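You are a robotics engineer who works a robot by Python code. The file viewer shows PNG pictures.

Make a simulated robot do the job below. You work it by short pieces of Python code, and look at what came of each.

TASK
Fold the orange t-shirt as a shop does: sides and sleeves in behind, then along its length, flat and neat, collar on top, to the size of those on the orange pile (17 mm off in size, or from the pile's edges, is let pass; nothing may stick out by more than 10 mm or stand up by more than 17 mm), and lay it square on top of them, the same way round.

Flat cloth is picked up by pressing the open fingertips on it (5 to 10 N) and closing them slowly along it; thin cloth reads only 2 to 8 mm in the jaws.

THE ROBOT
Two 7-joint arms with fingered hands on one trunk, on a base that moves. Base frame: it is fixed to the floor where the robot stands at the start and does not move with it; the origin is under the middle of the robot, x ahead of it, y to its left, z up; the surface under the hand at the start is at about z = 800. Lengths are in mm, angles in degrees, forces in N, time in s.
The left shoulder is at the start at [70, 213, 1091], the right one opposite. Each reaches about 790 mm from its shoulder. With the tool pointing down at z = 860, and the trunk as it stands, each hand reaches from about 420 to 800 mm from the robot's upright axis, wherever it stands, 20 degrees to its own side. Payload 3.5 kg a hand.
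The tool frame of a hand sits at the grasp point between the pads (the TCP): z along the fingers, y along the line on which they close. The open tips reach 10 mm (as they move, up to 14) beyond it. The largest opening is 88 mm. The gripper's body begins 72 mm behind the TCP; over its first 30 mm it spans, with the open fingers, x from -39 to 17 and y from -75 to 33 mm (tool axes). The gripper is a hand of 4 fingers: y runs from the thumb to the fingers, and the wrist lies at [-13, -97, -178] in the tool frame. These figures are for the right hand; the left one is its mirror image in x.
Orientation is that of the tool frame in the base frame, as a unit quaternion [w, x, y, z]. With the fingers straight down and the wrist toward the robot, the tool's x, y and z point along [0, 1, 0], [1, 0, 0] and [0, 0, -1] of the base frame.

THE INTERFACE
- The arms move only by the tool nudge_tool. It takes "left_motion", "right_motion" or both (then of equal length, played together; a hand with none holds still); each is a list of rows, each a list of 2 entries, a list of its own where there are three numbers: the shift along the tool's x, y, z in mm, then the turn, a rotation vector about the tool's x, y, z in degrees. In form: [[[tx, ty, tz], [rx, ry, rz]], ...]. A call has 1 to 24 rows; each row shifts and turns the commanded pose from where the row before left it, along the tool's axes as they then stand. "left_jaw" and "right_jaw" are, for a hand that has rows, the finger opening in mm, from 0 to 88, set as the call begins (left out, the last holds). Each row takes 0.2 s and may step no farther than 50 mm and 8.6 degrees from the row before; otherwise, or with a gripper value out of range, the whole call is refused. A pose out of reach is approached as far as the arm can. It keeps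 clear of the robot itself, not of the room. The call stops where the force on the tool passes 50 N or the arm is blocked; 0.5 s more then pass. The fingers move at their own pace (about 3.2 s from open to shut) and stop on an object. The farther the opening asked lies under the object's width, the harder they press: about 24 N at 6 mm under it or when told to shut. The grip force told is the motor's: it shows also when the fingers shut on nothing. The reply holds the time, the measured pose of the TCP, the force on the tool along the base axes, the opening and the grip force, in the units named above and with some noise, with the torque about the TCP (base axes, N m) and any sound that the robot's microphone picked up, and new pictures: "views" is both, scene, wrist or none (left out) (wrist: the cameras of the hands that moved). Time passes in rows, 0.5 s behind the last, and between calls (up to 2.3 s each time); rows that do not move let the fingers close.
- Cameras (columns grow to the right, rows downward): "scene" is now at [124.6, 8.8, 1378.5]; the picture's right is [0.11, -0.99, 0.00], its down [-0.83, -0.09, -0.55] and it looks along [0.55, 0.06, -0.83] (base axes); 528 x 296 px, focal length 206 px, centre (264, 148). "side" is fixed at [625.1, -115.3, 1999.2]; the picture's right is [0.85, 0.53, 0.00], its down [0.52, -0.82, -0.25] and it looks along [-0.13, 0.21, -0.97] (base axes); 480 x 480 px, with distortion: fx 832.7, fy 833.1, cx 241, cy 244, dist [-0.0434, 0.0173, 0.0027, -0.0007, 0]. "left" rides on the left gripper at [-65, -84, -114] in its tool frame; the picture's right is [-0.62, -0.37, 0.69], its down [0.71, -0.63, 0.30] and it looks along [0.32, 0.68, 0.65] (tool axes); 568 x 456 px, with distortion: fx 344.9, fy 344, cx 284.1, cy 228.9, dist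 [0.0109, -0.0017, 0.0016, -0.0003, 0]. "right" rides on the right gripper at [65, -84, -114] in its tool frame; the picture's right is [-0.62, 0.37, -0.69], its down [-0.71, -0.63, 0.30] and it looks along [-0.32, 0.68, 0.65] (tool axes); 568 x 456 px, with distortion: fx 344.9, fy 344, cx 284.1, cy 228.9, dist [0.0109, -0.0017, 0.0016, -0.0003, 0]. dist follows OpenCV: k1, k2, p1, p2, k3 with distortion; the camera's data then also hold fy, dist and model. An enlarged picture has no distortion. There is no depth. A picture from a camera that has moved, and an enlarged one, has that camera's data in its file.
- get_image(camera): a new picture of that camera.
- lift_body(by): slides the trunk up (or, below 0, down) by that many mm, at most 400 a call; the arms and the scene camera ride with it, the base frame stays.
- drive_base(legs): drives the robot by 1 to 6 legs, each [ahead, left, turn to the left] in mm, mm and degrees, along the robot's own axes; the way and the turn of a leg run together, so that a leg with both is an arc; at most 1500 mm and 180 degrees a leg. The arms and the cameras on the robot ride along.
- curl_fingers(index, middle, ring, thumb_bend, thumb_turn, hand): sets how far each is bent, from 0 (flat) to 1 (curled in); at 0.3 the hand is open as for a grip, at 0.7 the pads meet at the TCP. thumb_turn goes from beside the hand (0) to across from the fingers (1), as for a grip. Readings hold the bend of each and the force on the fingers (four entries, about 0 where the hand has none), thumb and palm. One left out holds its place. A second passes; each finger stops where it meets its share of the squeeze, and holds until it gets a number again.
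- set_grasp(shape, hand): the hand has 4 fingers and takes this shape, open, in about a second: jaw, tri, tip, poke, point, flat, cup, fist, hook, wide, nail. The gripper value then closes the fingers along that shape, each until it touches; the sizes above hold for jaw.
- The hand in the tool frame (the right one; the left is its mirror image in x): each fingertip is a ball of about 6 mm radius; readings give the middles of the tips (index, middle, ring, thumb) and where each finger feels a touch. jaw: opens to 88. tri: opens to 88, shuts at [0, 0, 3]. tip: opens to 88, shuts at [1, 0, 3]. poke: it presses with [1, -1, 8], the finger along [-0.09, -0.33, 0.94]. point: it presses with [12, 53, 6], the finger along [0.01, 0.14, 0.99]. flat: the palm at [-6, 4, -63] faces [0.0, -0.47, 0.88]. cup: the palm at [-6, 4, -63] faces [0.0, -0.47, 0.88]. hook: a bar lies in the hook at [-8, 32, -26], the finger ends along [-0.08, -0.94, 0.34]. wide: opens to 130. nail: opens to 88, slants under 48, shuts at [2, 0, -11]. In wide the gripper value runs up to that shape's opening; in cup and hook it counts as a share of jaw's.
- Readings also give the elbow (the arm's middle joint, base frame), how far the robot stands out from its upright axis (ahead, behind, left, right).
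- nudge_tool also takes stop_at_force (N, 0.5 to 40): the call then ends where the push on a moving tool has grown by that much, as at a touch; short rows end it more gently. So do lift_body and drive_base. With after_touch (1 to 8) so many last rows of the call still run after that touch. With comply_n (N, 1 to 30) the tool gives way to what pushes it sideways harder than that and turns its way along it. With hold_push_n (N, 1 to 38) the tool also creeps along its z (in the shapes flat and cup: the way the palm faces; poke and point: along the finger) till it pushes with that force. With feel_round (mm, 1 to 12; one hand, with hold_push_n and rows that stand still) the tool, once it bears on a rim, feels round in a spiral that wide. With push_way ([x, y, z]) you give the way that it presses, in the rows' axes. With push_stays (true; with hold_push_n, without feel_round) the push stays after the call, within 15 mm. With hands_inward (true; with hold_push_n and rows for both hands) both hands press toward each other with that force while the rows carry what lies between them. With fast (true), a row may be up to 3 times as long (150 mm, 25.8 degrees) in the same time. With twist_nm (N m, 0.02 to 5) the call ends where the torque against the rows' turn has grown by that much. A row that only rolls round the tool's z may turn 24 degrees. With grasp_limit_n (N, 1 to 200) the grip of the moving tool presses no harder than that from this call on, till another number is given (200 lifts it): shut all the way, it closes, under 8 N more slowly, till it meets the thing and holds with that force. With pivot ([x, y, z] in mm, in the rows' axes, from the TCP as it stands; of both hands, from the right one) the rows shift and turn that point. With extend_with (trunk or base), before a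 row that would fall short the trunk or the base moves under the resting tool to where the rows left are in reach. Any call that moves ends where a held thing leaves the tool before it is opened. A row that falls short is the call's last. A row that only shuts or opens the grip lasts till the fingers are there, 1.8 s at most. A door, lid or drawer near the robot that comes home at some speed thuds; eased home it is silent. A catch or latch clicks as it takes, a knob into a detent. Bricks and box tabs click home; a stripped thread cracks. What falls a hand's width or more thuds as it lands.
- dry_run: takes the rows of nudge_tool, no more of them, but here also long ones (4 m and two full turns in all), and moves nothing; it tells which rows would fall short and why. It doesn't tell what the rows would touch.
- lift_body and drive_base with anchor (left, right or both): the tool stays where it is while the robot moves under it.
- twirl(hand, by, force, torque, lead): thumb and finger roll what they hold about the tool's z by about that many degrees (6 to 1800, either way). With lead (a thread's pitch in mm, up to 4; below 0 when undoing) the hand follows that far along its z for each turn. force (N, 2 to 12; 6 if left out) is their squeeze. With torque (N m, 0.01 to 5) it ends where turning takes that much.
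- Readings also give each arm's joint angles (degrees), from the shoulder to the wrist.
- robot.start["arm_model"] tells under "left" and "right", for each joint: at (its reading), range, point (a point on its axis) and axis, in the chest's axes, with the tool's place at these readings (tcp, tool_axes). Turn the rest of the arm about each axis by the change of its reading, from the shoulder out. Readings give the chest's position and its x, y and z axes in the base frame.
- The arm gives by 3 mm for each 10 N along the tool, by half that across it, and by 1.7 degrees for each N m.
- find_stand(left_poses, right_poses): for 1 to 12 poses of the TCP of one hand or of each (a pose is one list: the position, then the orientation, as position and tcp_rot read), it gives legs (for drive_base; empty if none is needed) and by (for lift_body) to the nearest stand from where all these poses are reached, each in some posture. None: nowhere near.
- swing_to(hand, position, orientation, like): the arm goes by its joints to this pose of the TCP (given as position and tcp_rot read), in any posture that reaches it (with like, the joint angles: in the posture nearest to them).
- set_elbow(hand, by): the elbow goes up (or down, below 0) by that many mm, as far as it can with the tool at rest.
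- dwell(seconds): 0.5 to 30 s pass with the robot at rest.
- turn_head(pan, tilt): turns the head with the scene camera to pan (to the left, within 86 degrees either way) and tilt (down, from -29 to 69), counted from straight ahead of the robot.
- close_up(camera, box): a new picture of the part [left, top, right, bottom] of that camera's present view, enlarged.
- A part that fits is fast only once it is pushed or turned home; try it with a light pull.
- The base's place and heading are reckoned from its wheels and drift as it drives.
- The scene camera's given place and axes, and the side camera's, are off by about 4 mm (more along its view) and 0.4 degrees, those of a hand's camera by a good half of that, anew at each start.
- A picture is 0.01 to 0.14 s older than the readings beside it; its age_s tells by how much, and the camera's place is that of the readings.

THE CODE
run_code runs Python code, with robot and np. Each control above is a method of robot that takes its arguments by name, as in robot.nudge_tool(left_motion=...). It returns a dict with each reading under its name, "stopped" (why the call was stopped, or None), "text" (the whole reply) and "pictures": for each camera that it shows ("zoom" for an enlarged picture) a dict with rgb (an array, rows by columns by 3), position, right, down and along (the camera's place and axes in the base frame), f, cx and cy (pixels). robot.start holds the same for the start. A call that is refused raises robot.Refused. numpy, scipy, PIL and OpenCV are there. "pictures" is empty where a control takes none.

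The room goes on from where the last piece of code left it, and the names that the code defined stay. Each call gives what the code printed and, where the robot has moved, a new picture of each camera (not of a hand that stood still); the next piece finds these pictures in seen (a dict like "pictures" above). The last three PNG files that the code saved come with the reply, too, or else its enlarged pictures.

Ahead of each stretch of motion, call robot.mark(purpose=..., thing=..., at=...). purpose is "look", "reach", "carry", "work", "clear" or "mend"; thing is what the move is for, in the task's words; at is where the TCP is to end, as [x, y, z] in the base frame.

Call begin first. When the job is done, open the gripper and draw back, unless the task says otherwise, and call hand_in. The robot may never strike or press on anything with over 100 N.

Request:
begin()

```text
The code runs in /workdir/runs/start0.
time: 0.0
left_position: [485.4, 283.8, 992.2]
left_tcp_rot: [-0.004, 0.705, 0.709, -0.003]
left_contact_force: [0.0, 0.0, 0.0]
left_ft_torque: [0.0, 0.0, 0.0]
left_gripper_width: 87.6
left_gripper_force: 0.1
left_shape: jaw
left_bend: [0.3, 0.3, 0.3, 0.3, 0.97]
left_finger forces: [0.0, 0.0, 0.0, 0.0, 0.1, 0.0]
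left_fingertips: [[-5.0, 49.1, 2.6], [9.7, 50.6, 3.1], [23.5, 49.2, 0.2], [-0.2, -50.7, 1.2]]
left_joint angles: [151.9, 54.7, 42.0, 119.2, 60.0, 0.1, -31.5]
left_elbow: [177.1, 443.1, 1245.0]
right_position: [533.5, -171.9, 1046.9]
right_tcp_rot: [-0.003, 0.706, 0.708, 0.002]
right_contact_force: [0.0, 0.0, 0.0]
right_ft_torque: [0.0, 0.0, 0.0]
right_gripper_width: 87.6
right_gripper_force: 0.1
right_shape: jaw
right_bend: [0.3, 0.3, 0.3, 0.3, 0.97]
right_finger forces: [0.0, 0.1, 0.0, 0.1, 0.0, 0.0]
right_fingertips: [[5.2, 49.3, 2.3], [-8.9, 50.2, 2.6], [-22.5, 50.0, 0.5], [0.1, -50.4, 1.0]]
right_joint angles: [152.2, 26.7, 41.0, 106.4, 48.6, -12.1, -15.5]
right_elbow: [216.1, -328.0, 1321.9]
trunk travel left (down, up): [-654.0, 186.0]
robot x, y, heading: [0.2, 1.2, 0.1]
stands out: [600.0, 260.0, 520.0, 400.0]
chest position: [2.9, 0.5, 1090.6]
chest axes: [[1.0, 0.0, -0.0027], [0.0, 1.0, -0.0006], [0.0027, 0.0006, 1.0]]
head pan, tilt: [6.4, 56.4]
at 0 s; pictures: scene, right, left, side
```

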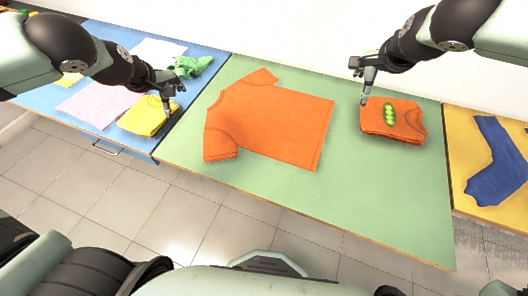

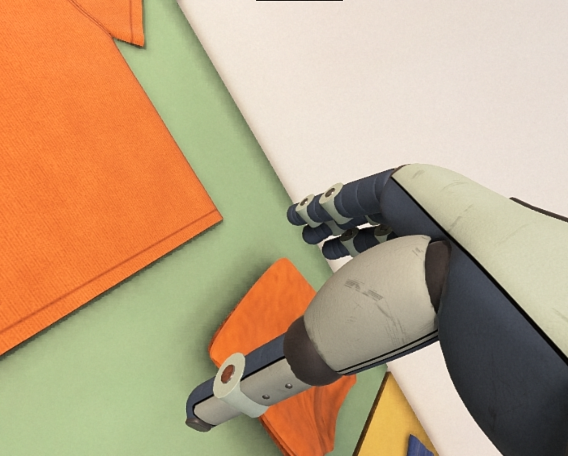

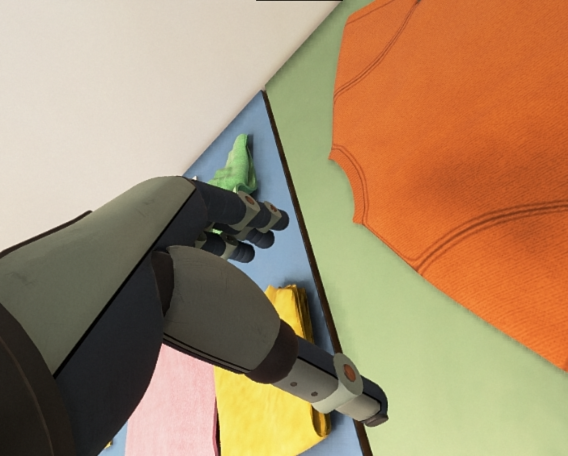

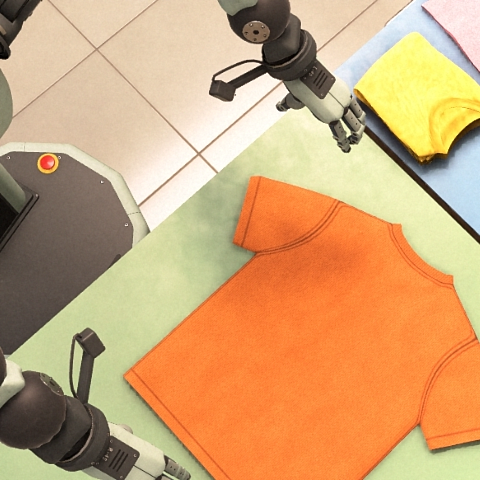

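```python
import numpy as np, cv2
from PIL import Image
print(robot.start.keys())
for k,v in robot.start['pictures'].items():
    print(k, {kk:(vv if kk!='rgb' else vv.shape) for kk,vv in v.items()})
print(robot.start['arm_model'])
r1=robot.close_up(camera='scene',box=[340,80,450,160])
Image.fromarray(r1['pictures']['zoom']['rgb']).save('pile.png')
r2=robot.close_up(camera='scene',box=[180,50,360,190])
Image.fromarray(r2['pictures']['zoom']['rgb']).save('shirt.png')
print({kk:(vv if kk!='rgb' else vv.shape) for kk,vv in r1['pictures']['zoom'].items()})
print(r1['text'])
```

```text
dict_keys(['stopped', 'text', 'time', 'left_position', 'left_tcp_rot', 'left_contact_force', 'left_ft_torque', 'left_gripper_width', 'left_gripper_force', 'left_shape', 'left_bend', 'left_finger forces', 'left_fingertips', 'left_joint angles', 'left_elbow', 'right_position', 'right_tcp_rot', 'right_contact_force', 'right_ft_torque', 'right_gripper_width', 'right_gripper_force', 'right_shape', 'right_bend', 'right_finger forces', 'right_fingertips', 'right_joint angles', 'right_elbow', 'trunk travel left (down, up)', 'robot x, y, heading', 'stands out', 'chest position', 'chest axes', 'head pan, tilt', 'pictures', 'arm_model'])
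scene {'position': array([ 124.6,    8.8, 1378.5]), 'right': array([ 1.122e-01, -9.937e-01,  3.000e-04]), 'down': array([-0.8289, -0.0937, -0.5516]), 'along': array([ 0.5481,  0.0616, -0.8341]), 'f': 206.1, 'cx': 264.0, 'cy': 148.0, 'age_s': 0.045, 'rgb': (296, 528, 3)}
right {'position': array([ 449.1, -108. , 1161.4]), 'right': array([ 0.3724, -0.6254,  0.6857]), 'down': array([-0.629 , -0.7133, -0.309 ]), 'along': array([ 0.6824, -0.3162, -0.659 ]), 'f': 344.9, 'cx': 284.1, 'cy': 228.9, 'fy': 344.0, 'dist': array([ 0.0109, -0.0017,  0.0016, -0.0003,  0.    ]), 'model': 'radial', 'age_s': 0.056, 'rgb': (456, 568, 3)}
left {'position': array([ 402.7,  219.8, 1106.9]), 'right': array([-0.371 , -0.6195, -0.6919]), 'down': array([-0.6365,  0.7121, -0.2963]), 'along': array([ 0.6763,  0.3305, -0.6585]), 'f': 344.9, 'cx': 284.1, 'cy': 228.9, 'fy': 344.0, 'dist': array([ 0.0109, -0.0017,  0.0016, -0.0003,  0.    ]), 'model': 'radial', 'age_s': 0.038, 'rgb': (456, 568, 3)}
side {'position': array([ 625.1, -115.3, 1999.2]), 'right': array([0.8466, 0.5322, 0.    ]), 'down': array([ 0.515 , -0.8192, -0.2523]), 'along': array([-0.1343,  0.2136, -0.9676]), 'f': 832.7, 'cx': 241.0, 'cy': 244.0, 'fy': 833.1, 'dist': array([-0.0434,  0.0173,  0.0027, -0.0007,  0.    ]), 'model': 'radial', 'age_s': 0.066, 'rgb': (480, 480, 3)}
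{'left': {'at': [151.92, 54.72, 41.99, 119.19, 59.97, 0.11, -31.47], 'range': [[-66.0, 170.0], [-23.0, 147.0], [-147.0, 147.0], [2.0, 144.0], [-84.0, 84.0], [-115.0, 115.0], [-172.0, 172.0]], 'point': [[67.0, 144.8, 0.4], [67.0, 212.3, 0.5], [91.0, 284.5, 45.7], [173.2, 441.9, 155.1], [340.2, 294.1, 140.6], [383.5, 294.4, 82.7], [416.5, 294.7, 38.7]], 'axis': [[0.0, -1.0, -0.0006], [-0.8835, -0.0003, 0.4683], [-0.2705, -0.8161, -0.5108], [0.3069, 0.4297, -0.8492], [0.6811, 0.524, 0.5114], [0.4219, -0.8517, 0.3108], [-0.5997, -0.0051, 0.8002]], 'slides': [False, False, False, False, False, False, False], 'tcp': [480.0, 282.7, -95.4], 'tool_axes': [[-0.0048, 1.0, 0.0027], [1.0, 0.0048, -0.0026], [-0.0026, 0.0027, -1.0]]}, 'right': {'at': [152.2, 26.67, 41.03, 106.37, 48.56, -12.11, -15.47], 'range': [[-66.0, 170.0], [-23.0, 147.0], [-147.0, 147.0], [2.0, 144.0], [-84.0, 84.0], [-115.0, 115.0], [-172.0, 172.0]], 'point': [[67.0, -146.0, 0.3], [67.0, -213.5, 0.2], [103.7, -253.3, 70.3], [212.6, -329.1, 231.2], [375.9, -184.0, 184.1], [430.3, -187.5, 136.6], [463.6, -187.1, 92.8]], 'axis': [[0.0, -1.0, -0.0006], [0.8859, 0.0003, -0.4639], [0.4146, -0.4492, 0.7914], [-0.4245, 0.6738, 0.6049], [-0.6247, 0.2657, -0.7343], [-0.2104, -0.9628, -0.1693], [0.6042, 0.008, -0.7968]], 'slides': [False, False, False, False, False, False, False], 'tcp': [527.7, -173.2, -40.8], 'tool_axes': [[-0.0022, 1.0, 0.0085], [1.0, 0.0021, 0.003], [0.003, 0.0085, -1.0]]}}
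{'position': array([ 124.6,    8.8, 1378.5]), 'right': array([ 1.122e-01, -9.937e-01,  3.000e-04]), 'down': array([-0.8289, -0.0937, -0.5516]), 'along': array([ 0.5481,  0.0616, -0.8341]), 'f': 762.4, 'cx': -220.7, 'cy': 251.6, 'age_s': 0.045, 'rgb': (296, 528, 3)}
3.70 times; it has an f, cx and cy of its own
at 0 s; pictures: pile.png, shirt.png
```

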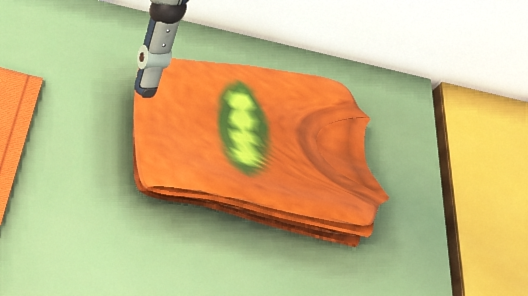

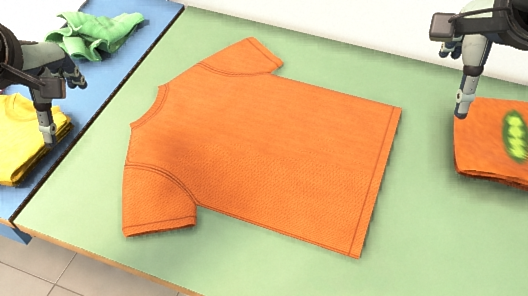

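```python
def proj(cam,P):
    P=np.asarray(P,float); d=P-cam['position']
    x=d@cam['right']; y=d@cam['down']; z=d@cam['along']
    x=x/z; y=y/z
    if 'dist' in cam and cam['dist'] is not None:
        k1,k2,p1,p2,k3=cam['dist']; r2=x*x+y*y
        rad=1+k1*r2+k2*r2**2+k3*r2**3
        x,y=x*rad+2*p1*x*y+p2*(r2+2*x*x), y*rad+p1*(r2+2*y*y)+2*p2*x*y
    u=cam['f']*x+cam['cx']; v=cam.get('fy',cam['f'])*y+cam['cy']
    u=np.where(z>0,u,-1e4)
    return np.stack([u,v],-1)
def ray(cam,uv):
    K=np.array([[cam['f'],0,cam['cx']],[0,cam.get('fy',cam['f']),cam['cy']],[0,0,1]])
    dist=np.array(cam['dist']) if 'dist' in cam else np.zeros(5)
    n=cv2.undistortPoints(np.array(uv,float).reshape(-1,1,2),K,dist).reshape(-1,2)
    d=n[:,:1]*cam['right']+n[:,1:]*cam['down']+cam['along']
    return d/np.linalg.norm(d,axis=1,keepdims=True)
def unproj(cam,uv,z=800):
    d=ray(cam,uv); t=(z-cam['position'][2])/d[:,2]
    return cam['position']+d*t[:,None]
def tri(obs):
    A=np.zeros((3,3));b=np.zeros(3)
    for cam,uv in obs:
        d=ray(cam,uv)[0]; M=np.eye(3)-np.outer(d,d); A+=M; b+=M@cam['position']
    P=np.linalg.solve(A,b)
    return P,[np.round(proj(c,P)-np.array(uv),1) for c,uv in obs]
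def top(cam,xr=(250,950),yr=(-550,450),z=800,s=1.0,grid=50):
    xs=np.arange(xr[1],xr[0],-1/s); ys=np.arange(yr[1],yr[0],-1/s)
    X,Y=np.meshgrid(xs,ys,indexing='ij')
    uv=proj(cam,np.stack([X,Y,np.full_like(X,z)],-1)).astype(np.float32)
    im=cv2.remap(cam['rgb'],uv[...,0],uv[...,1],cv2.INTER_CUBIC)
    if grid:
        ov=im.copy()
        for x in range(int(np.ceil(xr[0]/grid))*grid,int(xr[1])+1,grid):
            r=int(round((xr[1]-x)*s)); cv2.line(ov,(0,r),(im.shape[1],r),(0,0,0),1)
        for y in range(int(np.ceil(yr[0]/grid))*grid,int(yr[1])+1,grid):
            c=int(round((yr[1]-y)*s)); cv2.line(ov,(c,0),(c,im.shape[0]),(0,0,0),1)
        im=cv2.addWeighted(im,0.75,ov,0.25,0)
        for x in range(int(np.ceil(xr[0]/grid))*grid,int(xr[1])+1,grid):
            r=int(round((xr[1]-x)*s)); cv2.putText(im,str(x),(2,r-2),0,0.4,(0,0,255),1)
        for y in range(int(np.ceil(yr[0]/grid))*grid,int(yr[1])+1,grid):
            c=int(round((yr[1]-y)*s)); cv2.putText(im,str(y),(c+2,12),0,0.4,(0,0,255),1)
    return im
def save(im,n): Image.fromarray(im).save(n)
P0=robot.start['pictures']
save(top(P0['scene']),'t_scene.png'); save(top(P0['side']),'t_side.png')
save(np.vstack([top(P0['left'],xr=(350,950)),top(P0['right'],xr=(350,950))]),'t_hands.png')
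```

```text
at 0 s; pictures: t_scene.png, t_side.png, t_hands.png
```

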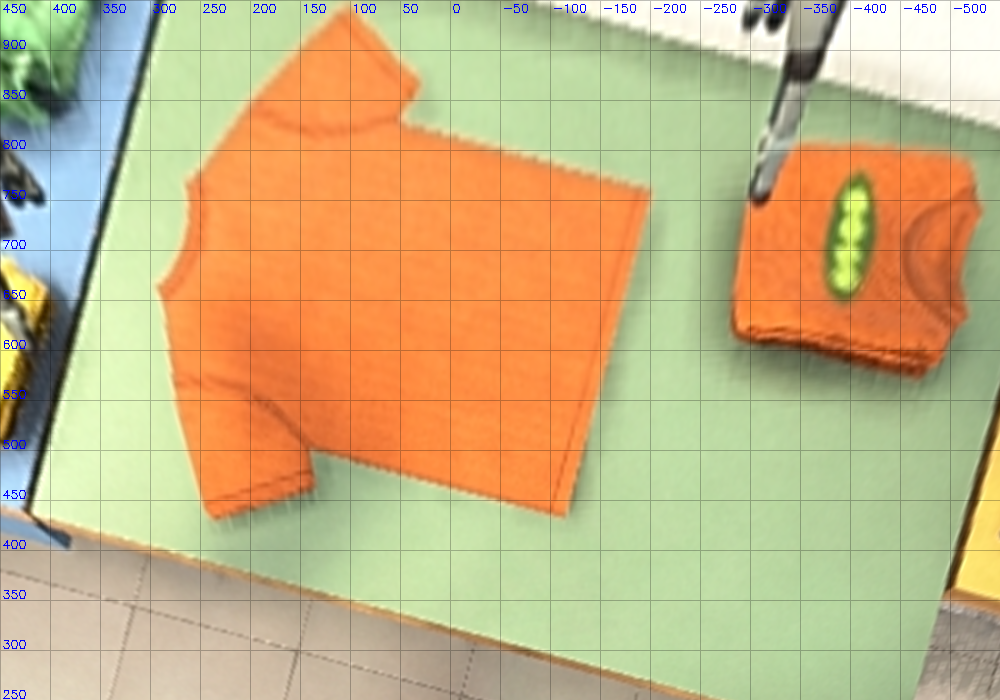

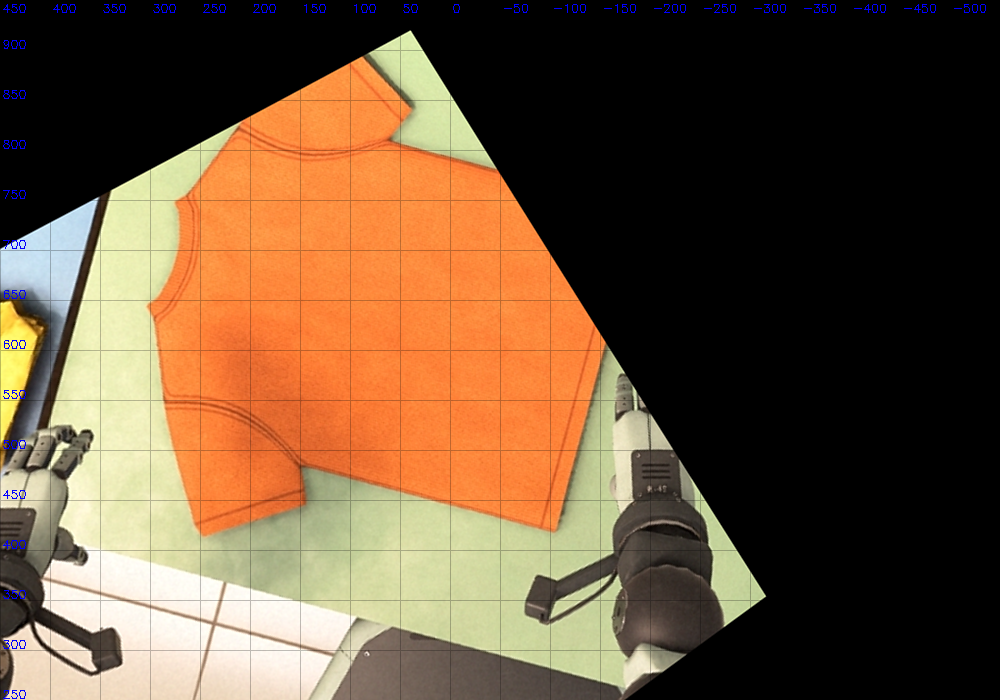

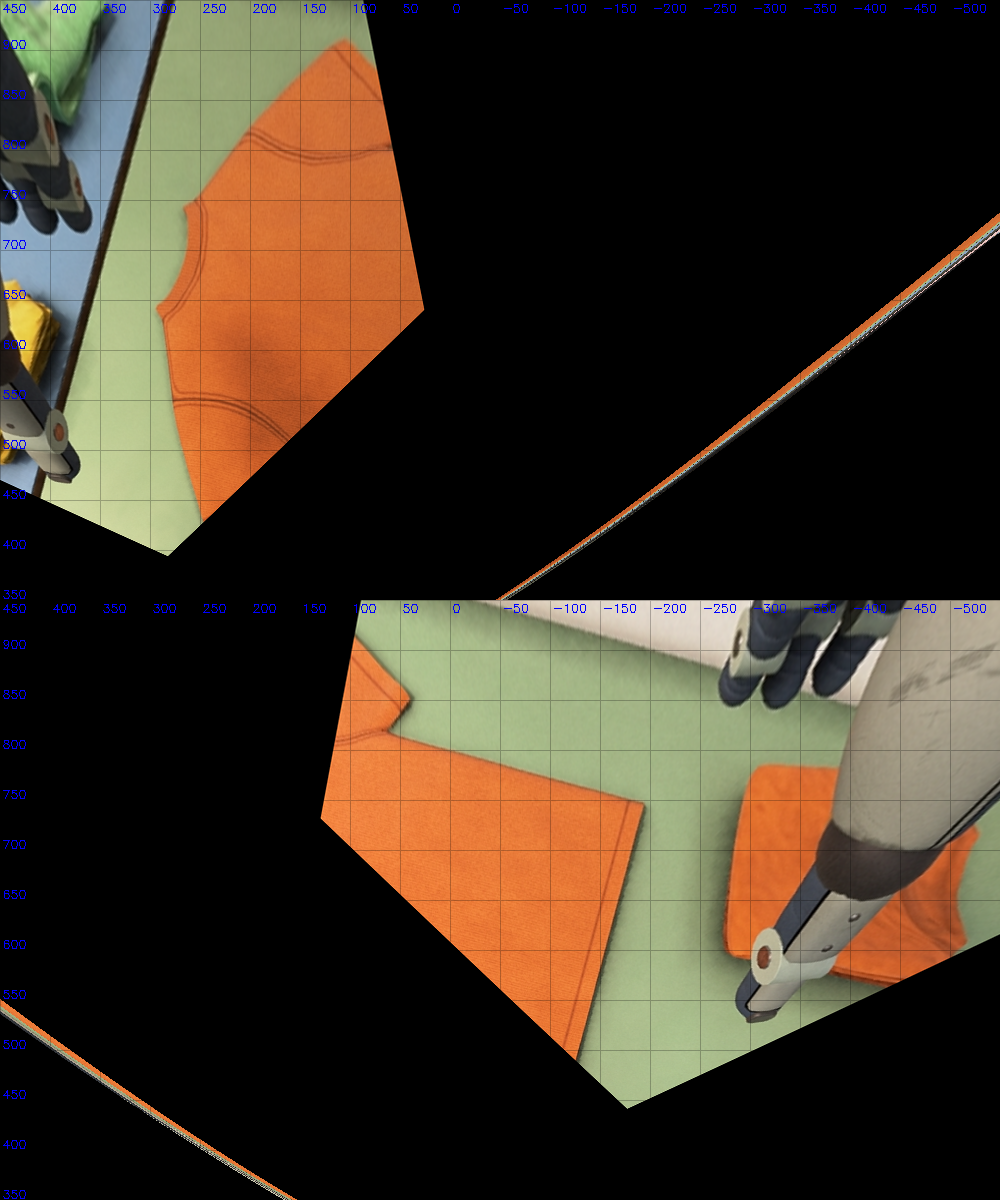

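```python
def tiles(camera,box,zoom=3):
    H,W={'scene':(296,528),'side':(480,480),'left':(456,568),'right':(456,568)}[camera]
    w,h=W/zoom,H/zoom
    l,t,r,b=box; out=[]
    nx=max(1,int(np.ceil((r-l-w)/(w*0.9)))+1); ny=max(1,int(np.ceil((b-t-h)/(h*0.9)))+1)
    for x in (np.linspace(l,r-w,nx) if nx>1 else [(l+r-w)/2]):
        for y in (np.linspace(t,b-h,ny) if ny>1 else [(t+b-h)/2]):
            x0=int(np.clip(x,0,W-w)); y0=int(np.clip(y,0,H-h))
            out.append(robot.close_up(camera=camera,box=[x0,y0,int(x0+w),int(y0+h)])['pictures']['zoom'])
    return out
def mosaic(ts,Pts):
    acc=np.zeros(Pts.shape[:2]+(3,)); ws=np.zeros(Pts.shape[:2])
    for c in ts:
        uv=proj(c,Pts).astype(np.float32); H,W=c['rgb'].shape[:2]
        w=np.clip(np.minimum(np.minimum(uv[...,0],W-1-uv[...,0]),np.minimum(uv[...,1],H-1-uv[...,1])),0,20)
        im=cv2.remap(c['rgb'],uv[...,0],uv[...,1],cv2.INTER_LINEAR)
        acc+=im*w[...,None]; ws+=w
    return (acc/np.maximum(ws,1e-6)[...,None]).astype(np.uint8)
def topm(ts,xr=(250,950),yr=(-550,450),z=800,s=1.0,grid=50,frame=None):
    if isinstance(ts,dict): ts=[ts]
    xs=np.arange(xr[1],xr[0],-1/s); ys=np.arange(yr[1],yr[0],-1/s)
    X,Y=np.meshgrid(xs,ys,indexing='ij')
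    if frame is not None:
        o,th=frame; c,sn=np.cos(th),np.sin(th)
        X,Y=o[0]+c*X-sn*Y,o[1]+sn*X+c*Y
    im=mosaic(ts,np.stack([X,Y,np.full_like(X,z)],-1))
    if grid:
        ov=im.copy()
        gx=range(int(np.ceil(xr[0]/grid))*grid,int(xr[1])+1,grid); gy=range(int(np.ceil(yr[0]/grid))*grid,int(yr[1])+1,grid)
        for x in gx:
            r=int(round((xr[1]-x)*s)); cv2.line(ov,(0,r),(im.shape[1],r),(0,0,0),1)
        for y in gy:
            c=int(round((yr[1]-y)*s)); cv2.line(ov,(c,0),(c,im.shape[0]),(0,0,0),1)
        im=cv2.addWeighted(im,0.78,ov,0.22,0)
        for x in gx:
            r=int(round((xr[1]-x)*s)); cv2.putText(im,str(x),(2,r-2),0,0.4,(0,0,255),1)
        for y in gy:
            c=int(round((yr[1]-y)*s)); cv2.putText(im,str(y),(c+2,12),0,0.4,(0,0,255),1)
    return im
S0=tiles('scene',[150,45,460,220],4)
D0=tiles('side',[100,100,480,480],2)
print(len(S0),len(D0))
save(topm(S0,xr=(300,1000),yr=(-600,450),s=1.2),'a.png')
pz=robot.close_up(camera='scene',box=[350,92,438,150])['pictures']['zoom']
save(cv2.resize(pz['rgb'],None,fx=2,fy=2,interpolation=cv2.INTER_CUBIC),'b.png')
pr=robot.close_up(camera='right',box=[180,246,440,456])['pictures']['zoom']
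save(cv2.resize(pr['rgb'],None,fx=1.5,fy=1.5,interpolation=cv2.INTER_CUBIC),'c.png')
```

```text
9 4
at 0 s; pictures: a.png, b.png, c.png
```

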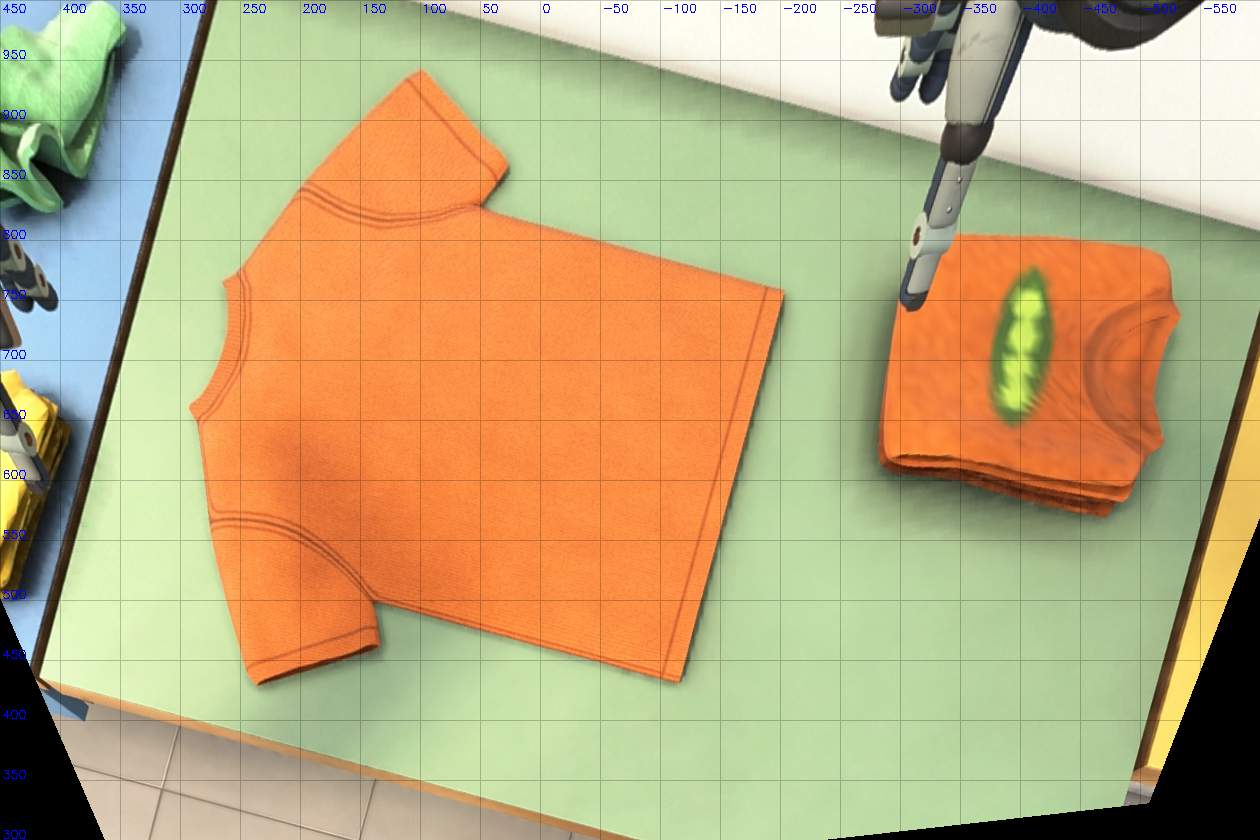

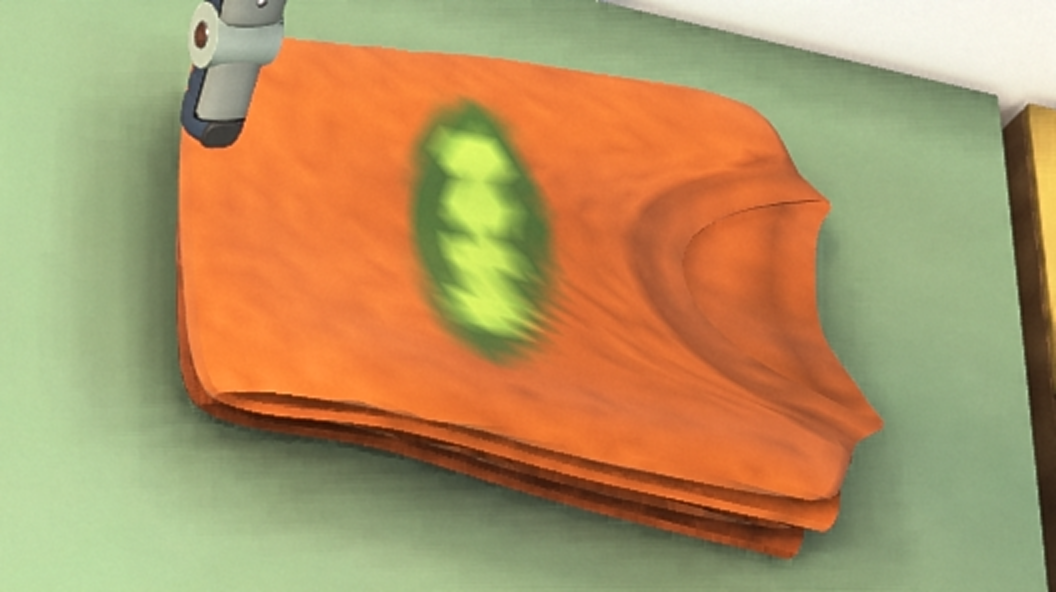

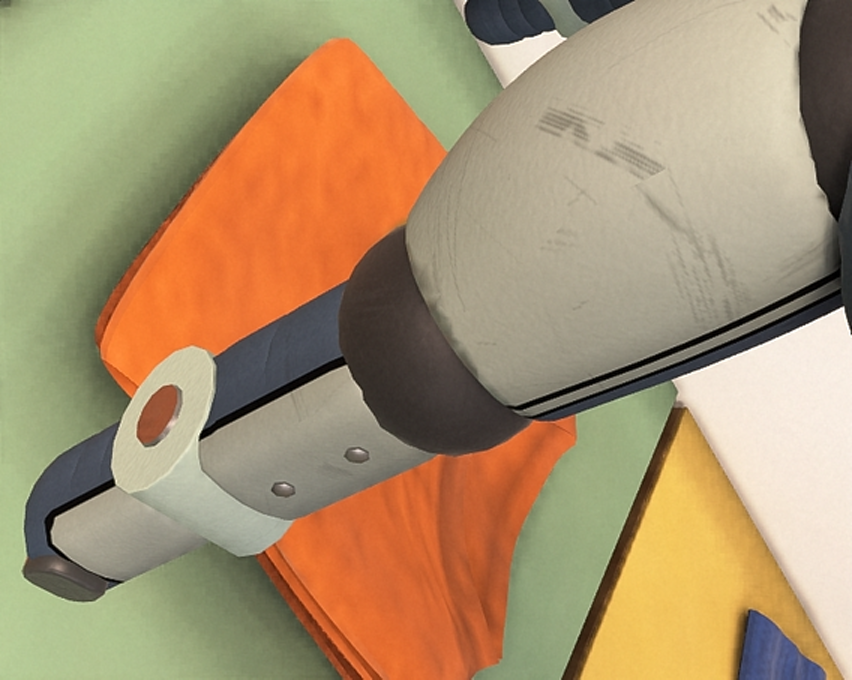

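```python
L0=tiles('left',[300,0,568,400],2); R0=tiles('right',[0,0,440,456],2)
guess={'scene':{'hemN':(433,-116),'hemF':(759,-203),'pitN':(502,139),'pitF':(828,50),'slN1':(430,237),'slN2':(463,133),'slF1':(942,99),'slF2':(863,27),'colN':(660,292),'colF':(765,265)},
'side':{'hemN':(419,-106),'pitN':(485,148),'pitF':(809,62),'slN1':(415,247),'slN2':(446,145),'slF2':(840,38),'colN':(644,303),'colF':(747,274)},
'left':{'colN':(641,294),'colF':(742,267),'slF1':(910,106)},
'right':{'hemF':(746,-194),'pitF':(818,63),'slF2':(852,39)}}
T0={'scene':S0,'side':D0,'left':L0,'right':R0}
ims=[]
for cam,g in guess.items():
    for n,(x,y) in g.items():
        im=topm(T0[cam],xr=(x-20,x+20),yr=(y-20,y+20),s=5,grid=0)
        cv2.drawMarker(im,(100,100),(0,0,255),cv2.MARKER_CROSS,10,1)
        cv2.putText(im,cam+' '+n,(2,12),0,0.45,(0,0,0),1); ims.append(im)
save(np.vstack([np.hstack(ims[i:i+6]) for i in range(0,24,6)]),'a.png')
```

```text
at 0 s; pictures: a.png
```

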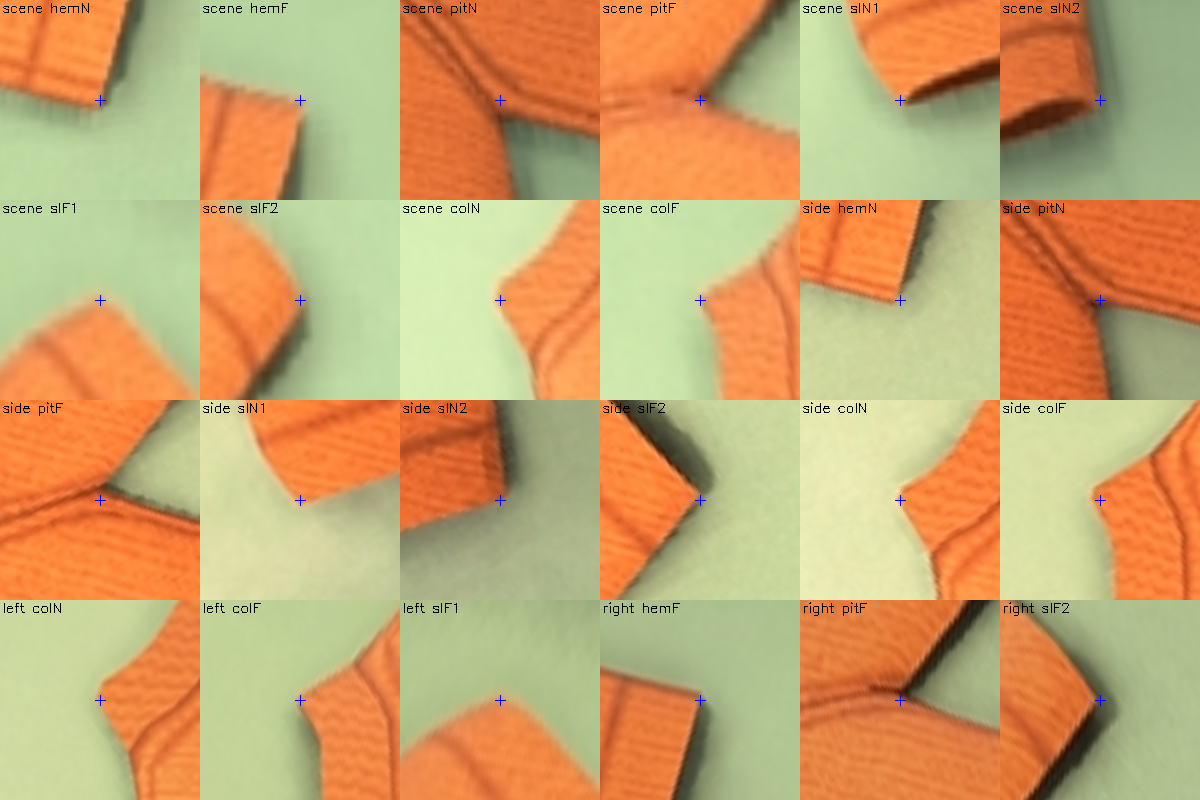

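```python
from scipy.optimize import least_squares
from scipy.spatial.transform import Rotation as Rot
g={'scene':{'hemN':(431.5,-116),'hemF':(759,-203),'pitN':(499,139),'pitF':(828.5,49),'slN1':(429.5,237),'slN2':(462,134),'slF1':(943,99),'slF2':(863,27),'colN':(661,292),'colF':(765,265)},
'side':{'hemN':(419,-106),'pitN':(484,148),'pitF':(811.5,61),'slN1':(414,246.5),'slN2':(445.5,144.5),'slF2':(840.5,38),'colN':(645,303),'colF':(748.5,275.5)},
'left':{'colN':(643,294.5),'colF':(742,267),'slF1':(912,105)},
'right':{'hemF':(747.5,-194),'pitF':(819,61.5),'slF2':(852,40)}}
names=list(g['scene']); cams=list(g)
obs=[(c,n,proj(P0[c],[*xy,800])) for c in g for n,xy in g[c].items()]
def corr(cam,p):
    # p: rotvec (cam axes, deg), shift (cam axes mm)
    A=np.array([cam['right'],cam['down'],cam['along']]).T
    B=A@Rot.from_rotvec(np.radians(p[:3])).as_matrix()
    c=dict(cam); c['right'],c['down'],c['along']=B.T; c['position']=cam['position']+A@p[3:6]
    return c
def res(v):
    r=[]; cp={c:v[6*i:6*i+6] for i,c in enumerate(cams)}; z=v[24]; pts=v[25:].reshape(-1,3)
    for c,n,uv in obs:
        p=pts[names.index(n)]; cc=corr(P0[c],cp[c]); d=np.linalg.norm(p-cc['position'])
        r+=list((proj(cc,p)-uv)*d/cc['f']/0.8)
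    for c in cams:
        k=1 if c in('scene','side') else 0.8
        r+=list(cp[c][:3]/(0.3*k))+list(cp[c][3:]/(np.array([3,3,5])*k))
    r+=list((pts[:,2]-z)/1.5)+[(z-804)/8]
    return np.array(r)
v0=np.concatenate([np.zeros(24),[804],np.array([[*g['scene'][n],804] for n in names]).ravel()])
sol=least_squares(res,v0); v=sol.x
CP={c:v[6*i:6*i+6] for i,c in enumerate(cams)}
np.set_printoptions(precision=2,suppress=True,linewidth=160)
print(sol.cost,CP,v[24]); PT=dict(zip(names,v[25:].reshape(-1,3))); print(PT)
cov=np.linalg.inv(sol.jac.T@sol.jac); print(np.sqrt(np.diag(cov))[24:31])
for a,b in [('hemN','hemF'),('pitN','pitF'),('colN','colF'),('hemN','pitN'),('hemF','pitF'),('slN1','slF1'),('slN2','slF2')]:
    d=PT[b]-PT[a]; print(a,b,np.linalg.norm(d[:2]),np.degrees(np.arctan2(d[1],d[0])))
```

```text
11.303670262245584 {'scene': array([-0.41, -0.34, -0.02, -1.5 ,  2.7 , -3.1 ]), 'side': array([-0.24, -0.05,  0.09,  0.13,  0.79,  2.92]), 'left': array([ 0.19, -0.28, -0.19, -3.08, -1.71, -2.56]), 'right': array([-0.17, -0.01, -0.09, -0.83,  1.24,  4.79])} 803.7975020191047
{'hemN': array([ 421.28, -110.68,  803.01]), 'hemF': array([ 741.92, -194.68,  803.82]), 'pitN': array([486.73, 142.  , 803.75]), 'pitF': array([811.97,  54.61, 802.89]), 'slN1': array([417.62, 239.37, 804.13]), 'slN2': array([449.13, 137.48, 804.85]), 'slF1': array([921.98, 103.79, 803.64]), 'slF2': array([840.96,  32.27, 805.6 ]), 'colN': array([646.91, 294.95, 803.53]), 'colF': array([749.44, 267.99, 802.75])}
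[3.68 2.37 2.09 3.83 3.79 2.5  3.98]
hemN hemF 331.46028792967587 -14.680322822713565
pitN pitF 336.7742255802899 -15.039515746846133
colN colF 106.01118144825759 -14.733073677765685
hemN pitN 261.0218859900933 75.47737314460026
hemF pitF 258.95030377577007 74.30427485026365
slN1 slF1 522.2721521066995 -15.046715640708573
slN2 slF2 405.71643520410385 -15.030144096284667
at 0 s; pictures: none, as the robot has not moved
```

```python
def fix(cam,name,ref=None):
    return corr(cam,CP[name])
pzc=fix(pz,'scene'); prc=fix(pr,'right')
for n,a,b in [('colF',(830,207),(577,430)),('colN',(883,425),(500,662)),('NL',(218,398),(103,357))]:
    print(n,tri([(pzc,np.array(a)/2),(prc,np.array(b)/1.5)]))
for n,a in [('botNR',(797,557)),('botNL',(205,415))]:
    print(n,unproj(pzc,np.array(a)/2,803))
S0c=[fix(c,'scene') for c in S0]; R0c=[fix(c,'right') for c in R0]; D0c=[fix(c,'side') for c in D0]
save(np.hstack([topm(S0c+[pzc],xr=(520,820),yr=(-560,-220),z=830,s=2,grid=20),topm(R0c,xr=(520,820),yr=(-560,-220),z=830,s=2,grid=20)]),'a.png')
TH=np.radians(-14.9); O=np.array([581.6,-152.7]); FR=(O,TH)
save(topm(S0c,xr=(-350,400),yr=(-450,550),z=804,s=1.2,frame=FR),'b.png')
```

```text
colF (array([ 707.71, -509.78,  814.51]), [array([ 0.6, -0.6]), array([-0.6,  0. ])])
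colN (array([ 594.39, -483.76,  828.84]), [array([-0.6,  0.4]), array([ 0.8, -0. ])])
NL (array([ 584.94, -272.47,  824.98]), [array([-0.9,  0.1]), array([1. , 0.6])])
botNR [[ 557.64 -462.58  803.  ]]
botNL [[ 595.51 -278.83  803.  ]]
at 0 s; pictures: a.png, b.png
```

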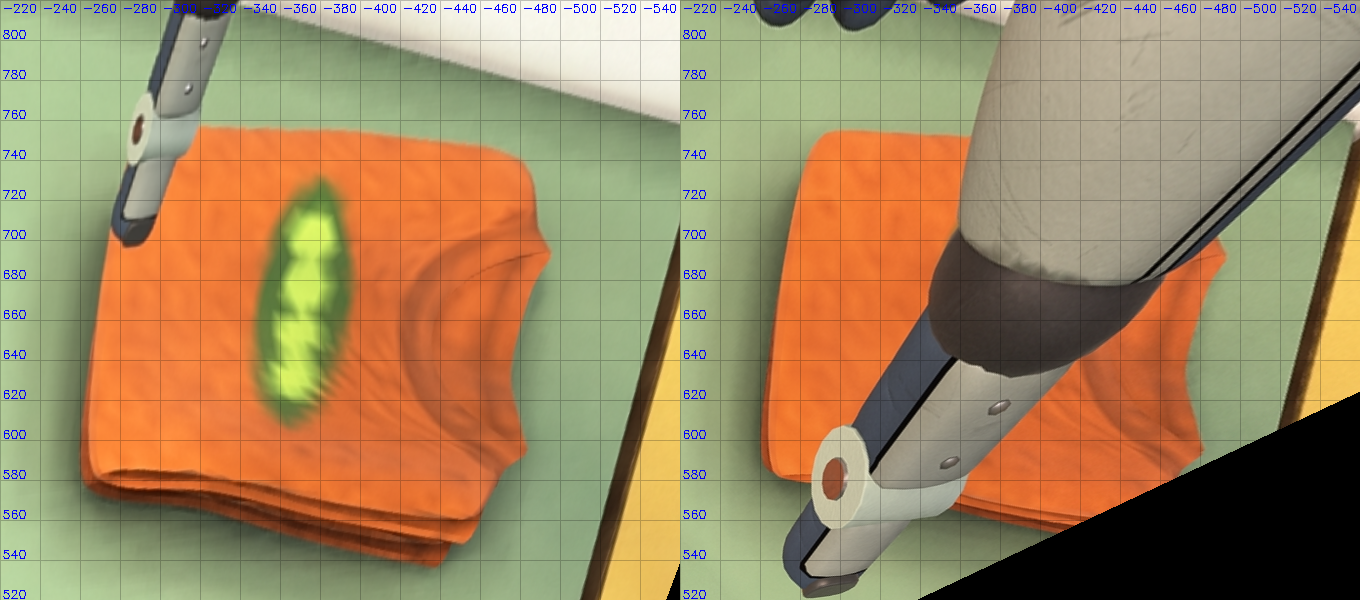

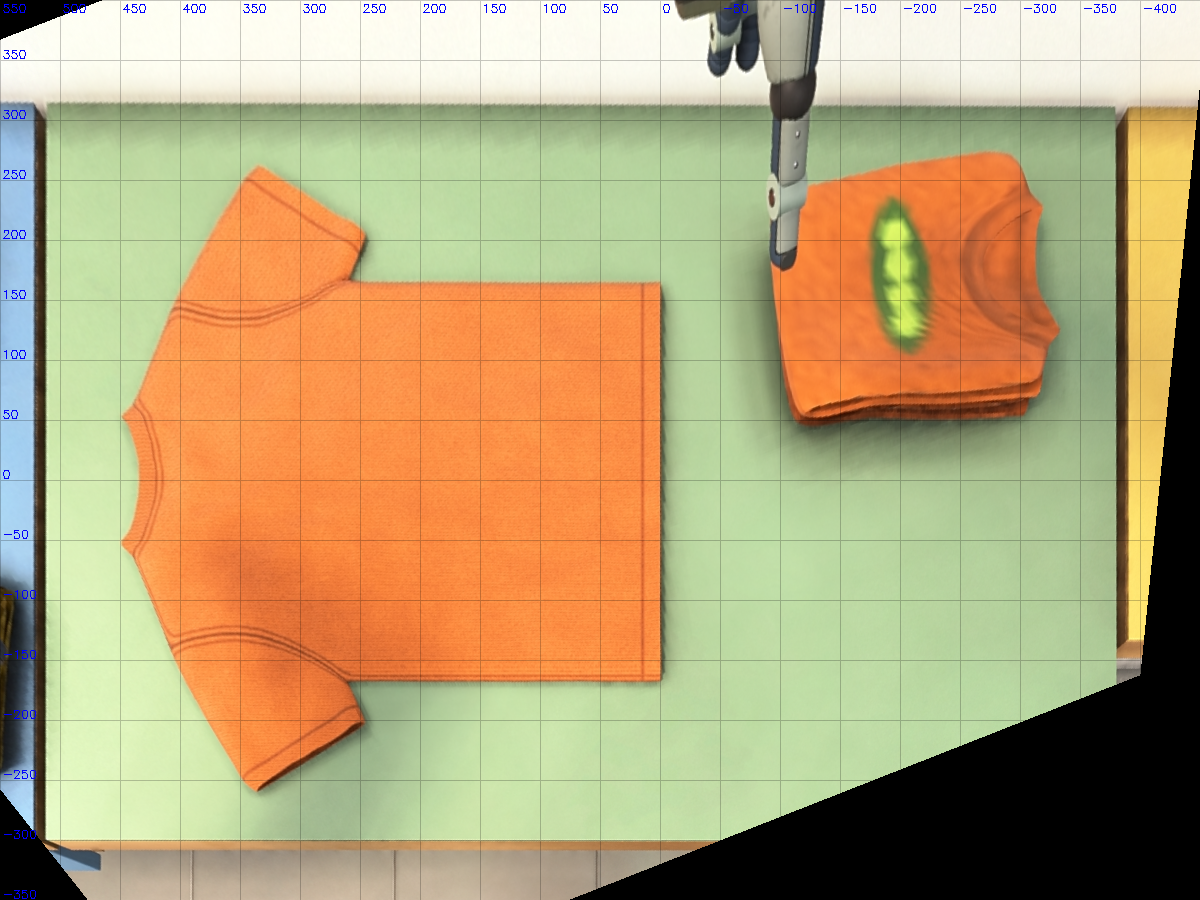

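```python
z1=robot.close_up(camera='side',box=[0,0,240,240])['pictures']['zoom']; z2=robot.close_up(camera='side',box=[0,130,240,370])['pictures']['zoom']
save(np.hstack([z1['rgb'],z2['rgb']]),'a.png')
z3=robot.close_up(camera='left',box=[140,140,420,456])['pictures']['zoom']
z4=robot.close_up(camera='right',box=[160,130,440,456])['pictures']['zoom']
save(np.hstack([z3['rgb'],z4['rgb']]),'b.png')
for z in (150,200,250,300): print(z,unproj(P0['side'],[(145,232),(118,172),(38,195),(0,232)],z)[:,:2].round().tolist(),unproj(P0['scene'],[(270,250)],z)[:,:2].round())
for h in 'left','right':
    print(h,[proj(P0[h],np.array(robot.start[h+'_position'])+Rot.from_quat(np.roll(robot.start[h+'_tcp_rot'],-1)).apply(t)).round() for t in robot.start[h+'_fingertips']])
import inspect
print([m for m in dir(robot) if not m.startswith('_')])
```

```text
150 [[166.0, 199.0], [30.0, 287.0], [-96.0, 141.0], [-119.0, 21.0]] [[281.  -6.]]
200 [[178.0, 191.0], [46.0, 276.0], [-77.0, 134.0], [-98.0, 17.0]] [[275.  -6.]]
250 [[191.0, 182.0], [63.0, 265.0], [-57.0, 127.0], [-78.0, 14.0]] [[268.  -5.]]
300 [[203.0, 174.0], [79.0, 255.0], [-38.0, 120.0], [-58.0, 10.0]] [[262.  -5.]]
left [array([276., 216.]), array([260., 234.]), array([242., 252.]), array([368., 401.])]
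right [array([296., 217.]), array([311., 235.]), array([328., 251.]), array([207., 402.])]
['Refused', 'start']
at 0 s; pictures: a.png, b.png
```

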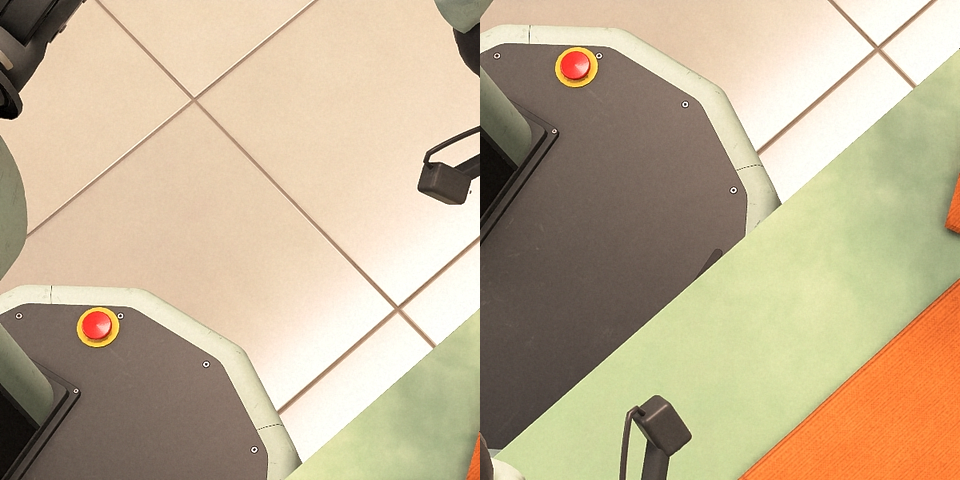

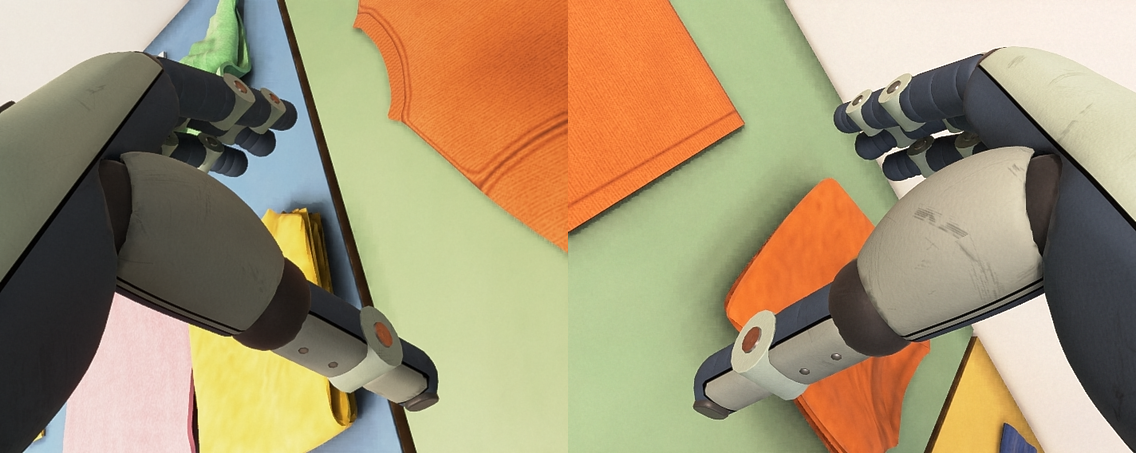

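```python
ST=dict(robot.start)
def upd(r):
    for k,v in r.items():
        if k not in('pictures',): ST[k]=v
    return r
def q2R(q): return Rot.from_quat(np.roll(q,-1)).as_matrix()
def R2q(R): return np.roll(Rot.from_matrix(R).as_quat(),1)
RD=np.array([[0,1,0],[1,0,0],[0,0,-1.]]).T
def ori(yaw=0,tilt=0,roll=0):
    # yaw from the table's 'away' axis; tilt>0: fingers point toward tool y side
    return Rot.from_euler('z',TH+np.radians(yaw)).as_matrix()@RD@Rot.from_euler('x',-tilt,degrees=True).as_matrix()@Rot.from_euler('y',roll,degrees=True).as_matrix()
def W(a,b,z):
    c,s=np.cos(TH),np.sin(TH); return np.array([O[0]+c*a-s*b,O[1]+s*a+c*b,z])
def AB(p):
    c,s=np.cos(TH),np.sin(TH); p=np.asarray(p,float); d=p[...,:2]-O
    return np.stack([c*d[...,0]+s*d[...,1],-s*d[...,0]+c*d[...,1],p[...,2]],-1)
def pose(a,b,z,yaw=0,tilt=0,roll=0): return (W(a,b,z),ori(yaw,tilt,roll))
def cur(h): return (np.array(ST[h+'_position'],float),q2R(ST[h+'_tcp_rot']))
def rows_of(p0,ps):
    out=[]; p,R=p0
    for q,S in ps:
        out.append([(R.T@(q-p)).round(2).tolist(),np.degrees(Rot.from_matrix(R.T@S).as_rotvec()).round(2).tolist()]); p,R=q,S
    return out
def lerp(A,B,t):
    rv=Rot.from_matrix(A[1].T@B[1]).as_rotvec()
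    return (A[0]+(B[0]-A[0])*t,A[1]@Rot.from_rotvec(rv*t).as_matrix())
def ease(n):
    t=np.arange(1,n+1)/n; return 0.5*t+0.5*(1-np.cos(np.pi*t))/2
def line(A,B,n,smooth=True): return [lerp(A,B,t) for t in (ease(n) if smooth else np.arange(1,n+1)/n)]
AM=robot.start['arm_model']
def fk(h,q):
    m=AM[h]; R=np.eye(3); t=np.zeros(3); 
    for i in range(7):
        ax=np.array(m['axis'][i]); ax=ax/np.linalg.norm(ax); pt=np.array(m['point'][i])
        Ri=Rot.from_rotvec(ax*np.radians(q[i]-m['at'][i])).as_matrix()
        if i==3: el=R@pt+t
        t=R@(pt-Ri@pt)+t; R=R@Ri
    return R@np.array(m['tcp'])+t, R@np.array(m['tool_axes']).T, el
def ik(h,P,stand,q0):
    # stand: (a,b,yaw,chest z)
    c=W(stand[0],stand[1],stand[3]); C=Rot.from_euler('z',TH+np.radians(stand[2])).as_matrix()
    p=C.T@(P[0]-c); R=C.T@P[1]; rg=np.array(AM[h]['range']); lo,hi=rg[:,0]+4,rg[:,1]-4
    q0=np.clip(q0,lo+.1,hi-.1)
    def f(q):
        a,b,_=fk(h,q); return np.concatenate([a-p,np.degrees(Rot.from_matrix(R.T@b).as_rotvec())*3,(q-q0)*0.01])
    s=least_squares(f,q0,bounds=(lo,hi),max_nfev=60); return s.x,np.linalg.norm(s.fun[:6])
def chk(h,ps,stand):
    q=np.array(ST[h+'_joint angles'],float); out=[]
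    for P in ps:
        q,e=ik(h,P,stand,q); out.append(f"{e:.0f}/el{q[3]:.0f}")
    return out
print(AB(ST['chest position']))
nearL=[pose(-240,328,812),pose(-90,328,950),pose(50,328,822,0,-20)]
nearR=[pose(-143,25,812),pose(-93,25,860),pose(-60,25,822,0,-30),pose(-10,25,822,0,-30)]
farL=[pose(240,328,812),pose(90,328,950),pose(-50,328,822,0,20)]
farR=[pose(143,25,812),pose(93,25,860),pose(60,25,822,0,30)]
for st in [(-598,-2,14.9,1091),(-560,150,0,1091),(-520,170,0,1091),(-480,170,0,1091),(-480,170,0,1150),(-450,170,0,1091),(-450,170,0,1150)]:
    print(st,chk('left',nearL,st),chk('right',nearR,st),chk('left',farL,st),chk('right',farR,st))
```

```text
[-598.63   -0.75 1090.6 ]
(-598, -2, 14.9, 1091) ['0/el131', '0/el98', '21/el11'] ['0/el121', '0/el115', '0/el80', '0/el63'] ['123/el11', '2/el11', '0/el99'] ['0/el33', '0/el65', '0/el88']
(-560, 150, 0, 1091) ['52/el140', '0/el125', '0/el56'] ['0/el133', '0/el125', '0/el89', '0/el72'] ['40/el11', '36/el6', '169/el6'] ['0/el49', '0/el74', '0/el100']
(-520, 170, 0, 1091) ['75/el140', '0/el135', '0/el75'] ['8/el140', '0/el134', '0/el97', '0/el80'] ['11/el11', '57/el6', '191/el6'] ['0/el69', '0/el88', '0/el110']
(-480, 170, 0, 1091) ['96/el140', '13/el140', '0/el89'] ['35/el140', '12/el140', '0/el109', '0/el94'] ['0/el39', '0/el101', '0/el140'] ['0/el83', '0/el100', '0/el119']
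(-480, 170, 0, 1150) ['67/el140', '15/el140', '0/el85'] ['9/el140', '0/el139', '0/el106', '0/el92'] ['0/el28', '0/el102', '0/el132'] ['0/el78', '0/el97', '0/el111']
(-450, 170, 0, 1091) ['108/el140', '32/el140', '0/el98'] ['55/el140', '32/el140', '0/el117', '0/el104'] ['0/el56', '0/el108', '22/el140'] ['0/el92', '0/el108', '0/el124']
(-450, 170, 0, 1150) ['81/el140', '35/el140', '0/el95'] ['28/el140', '18/el140', '0/el113', '0/el100'] ['0/el50', '0/el109', '0/el137'] ['0/el87', '0/el105', '0/el117']
at 0 s; pictures: none, as the robot has not moved
```

```python
def show(r=None):
    for h in('left','right'):
        p,R=cur(h); e=Rot.from_matrix(R@ori().T).as_rotvec()
        Rs=Rot.from_euler('z',-TH).as_matrix()
        print(h,'abz',AB(p).round(1),'rot',np.degrees(Rs@e).round(1),'F',(Rs@np.array(ST[h+'_contact_force'])).round(1),'w',ST[h+'_gripper_width'],'gf',ST[h+'_gripper_force'],'ff',ST[h+'_finger forces'],'q',np.round(ST[h+'_joint angles']))
    print('t',ST['time'],'stopped',ST['stopped'],'chest',AB(ST['chest position']).round(1))
def mv(L=None,R=None,lj=None,rj=None,dry=False,**kw):
    a={}
    if L is not None: a['left_motion']=rows_of(cur('left'),L)
    if R is not None: a['right_motion']=rows_of(cur('right'),R)
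    if dry: return robot.dry_run(**a)
    if lj is not None: a['left_jaw']=lj
    if rj is not None: a['right_jaw']=rj
    return upd(robot.nudge_tool(**a,**kw))
hL=pose(-230,333,845); hR=pose(-141.5,24,845)
L=line(cur('left'),hL,12); R=line(cur('right'),hR,12)
d=mv(L+[pose(-230,333,810),pose(-93,333,930),pose(30,333,822,0,-18)],R+[pose(-141.5,24,810),pose(-93,24,850),pose(-62,24,822,0,-30)],dry=True); print(d['text'])
```

```text
left hand would fall short: row 15 (row 15: the arm is stretched; short by 5.0 mm and 1.0 degrees; the last pose is in reach with the trunk moved by -50.0 mm; with extend_with the robot looks for a place from which the rows are in reach)
left fingertips at the last pose, as now bent (base frame): [[739.0, 144.0, 806.0], [743.0, 158.0, 805.0], [747.0, 171.0, 808.0], [649.0, 173.0, 838.0]]
right fingertips at the last pose, as now bent (base frame): [[568.0, -120.0, 797.0], [565.0, -133.0, 795.0], [563.0, -147.0, 798.0], [484.0, -103.0, 847.0]]
at 0 s; pictures: scene, side
```

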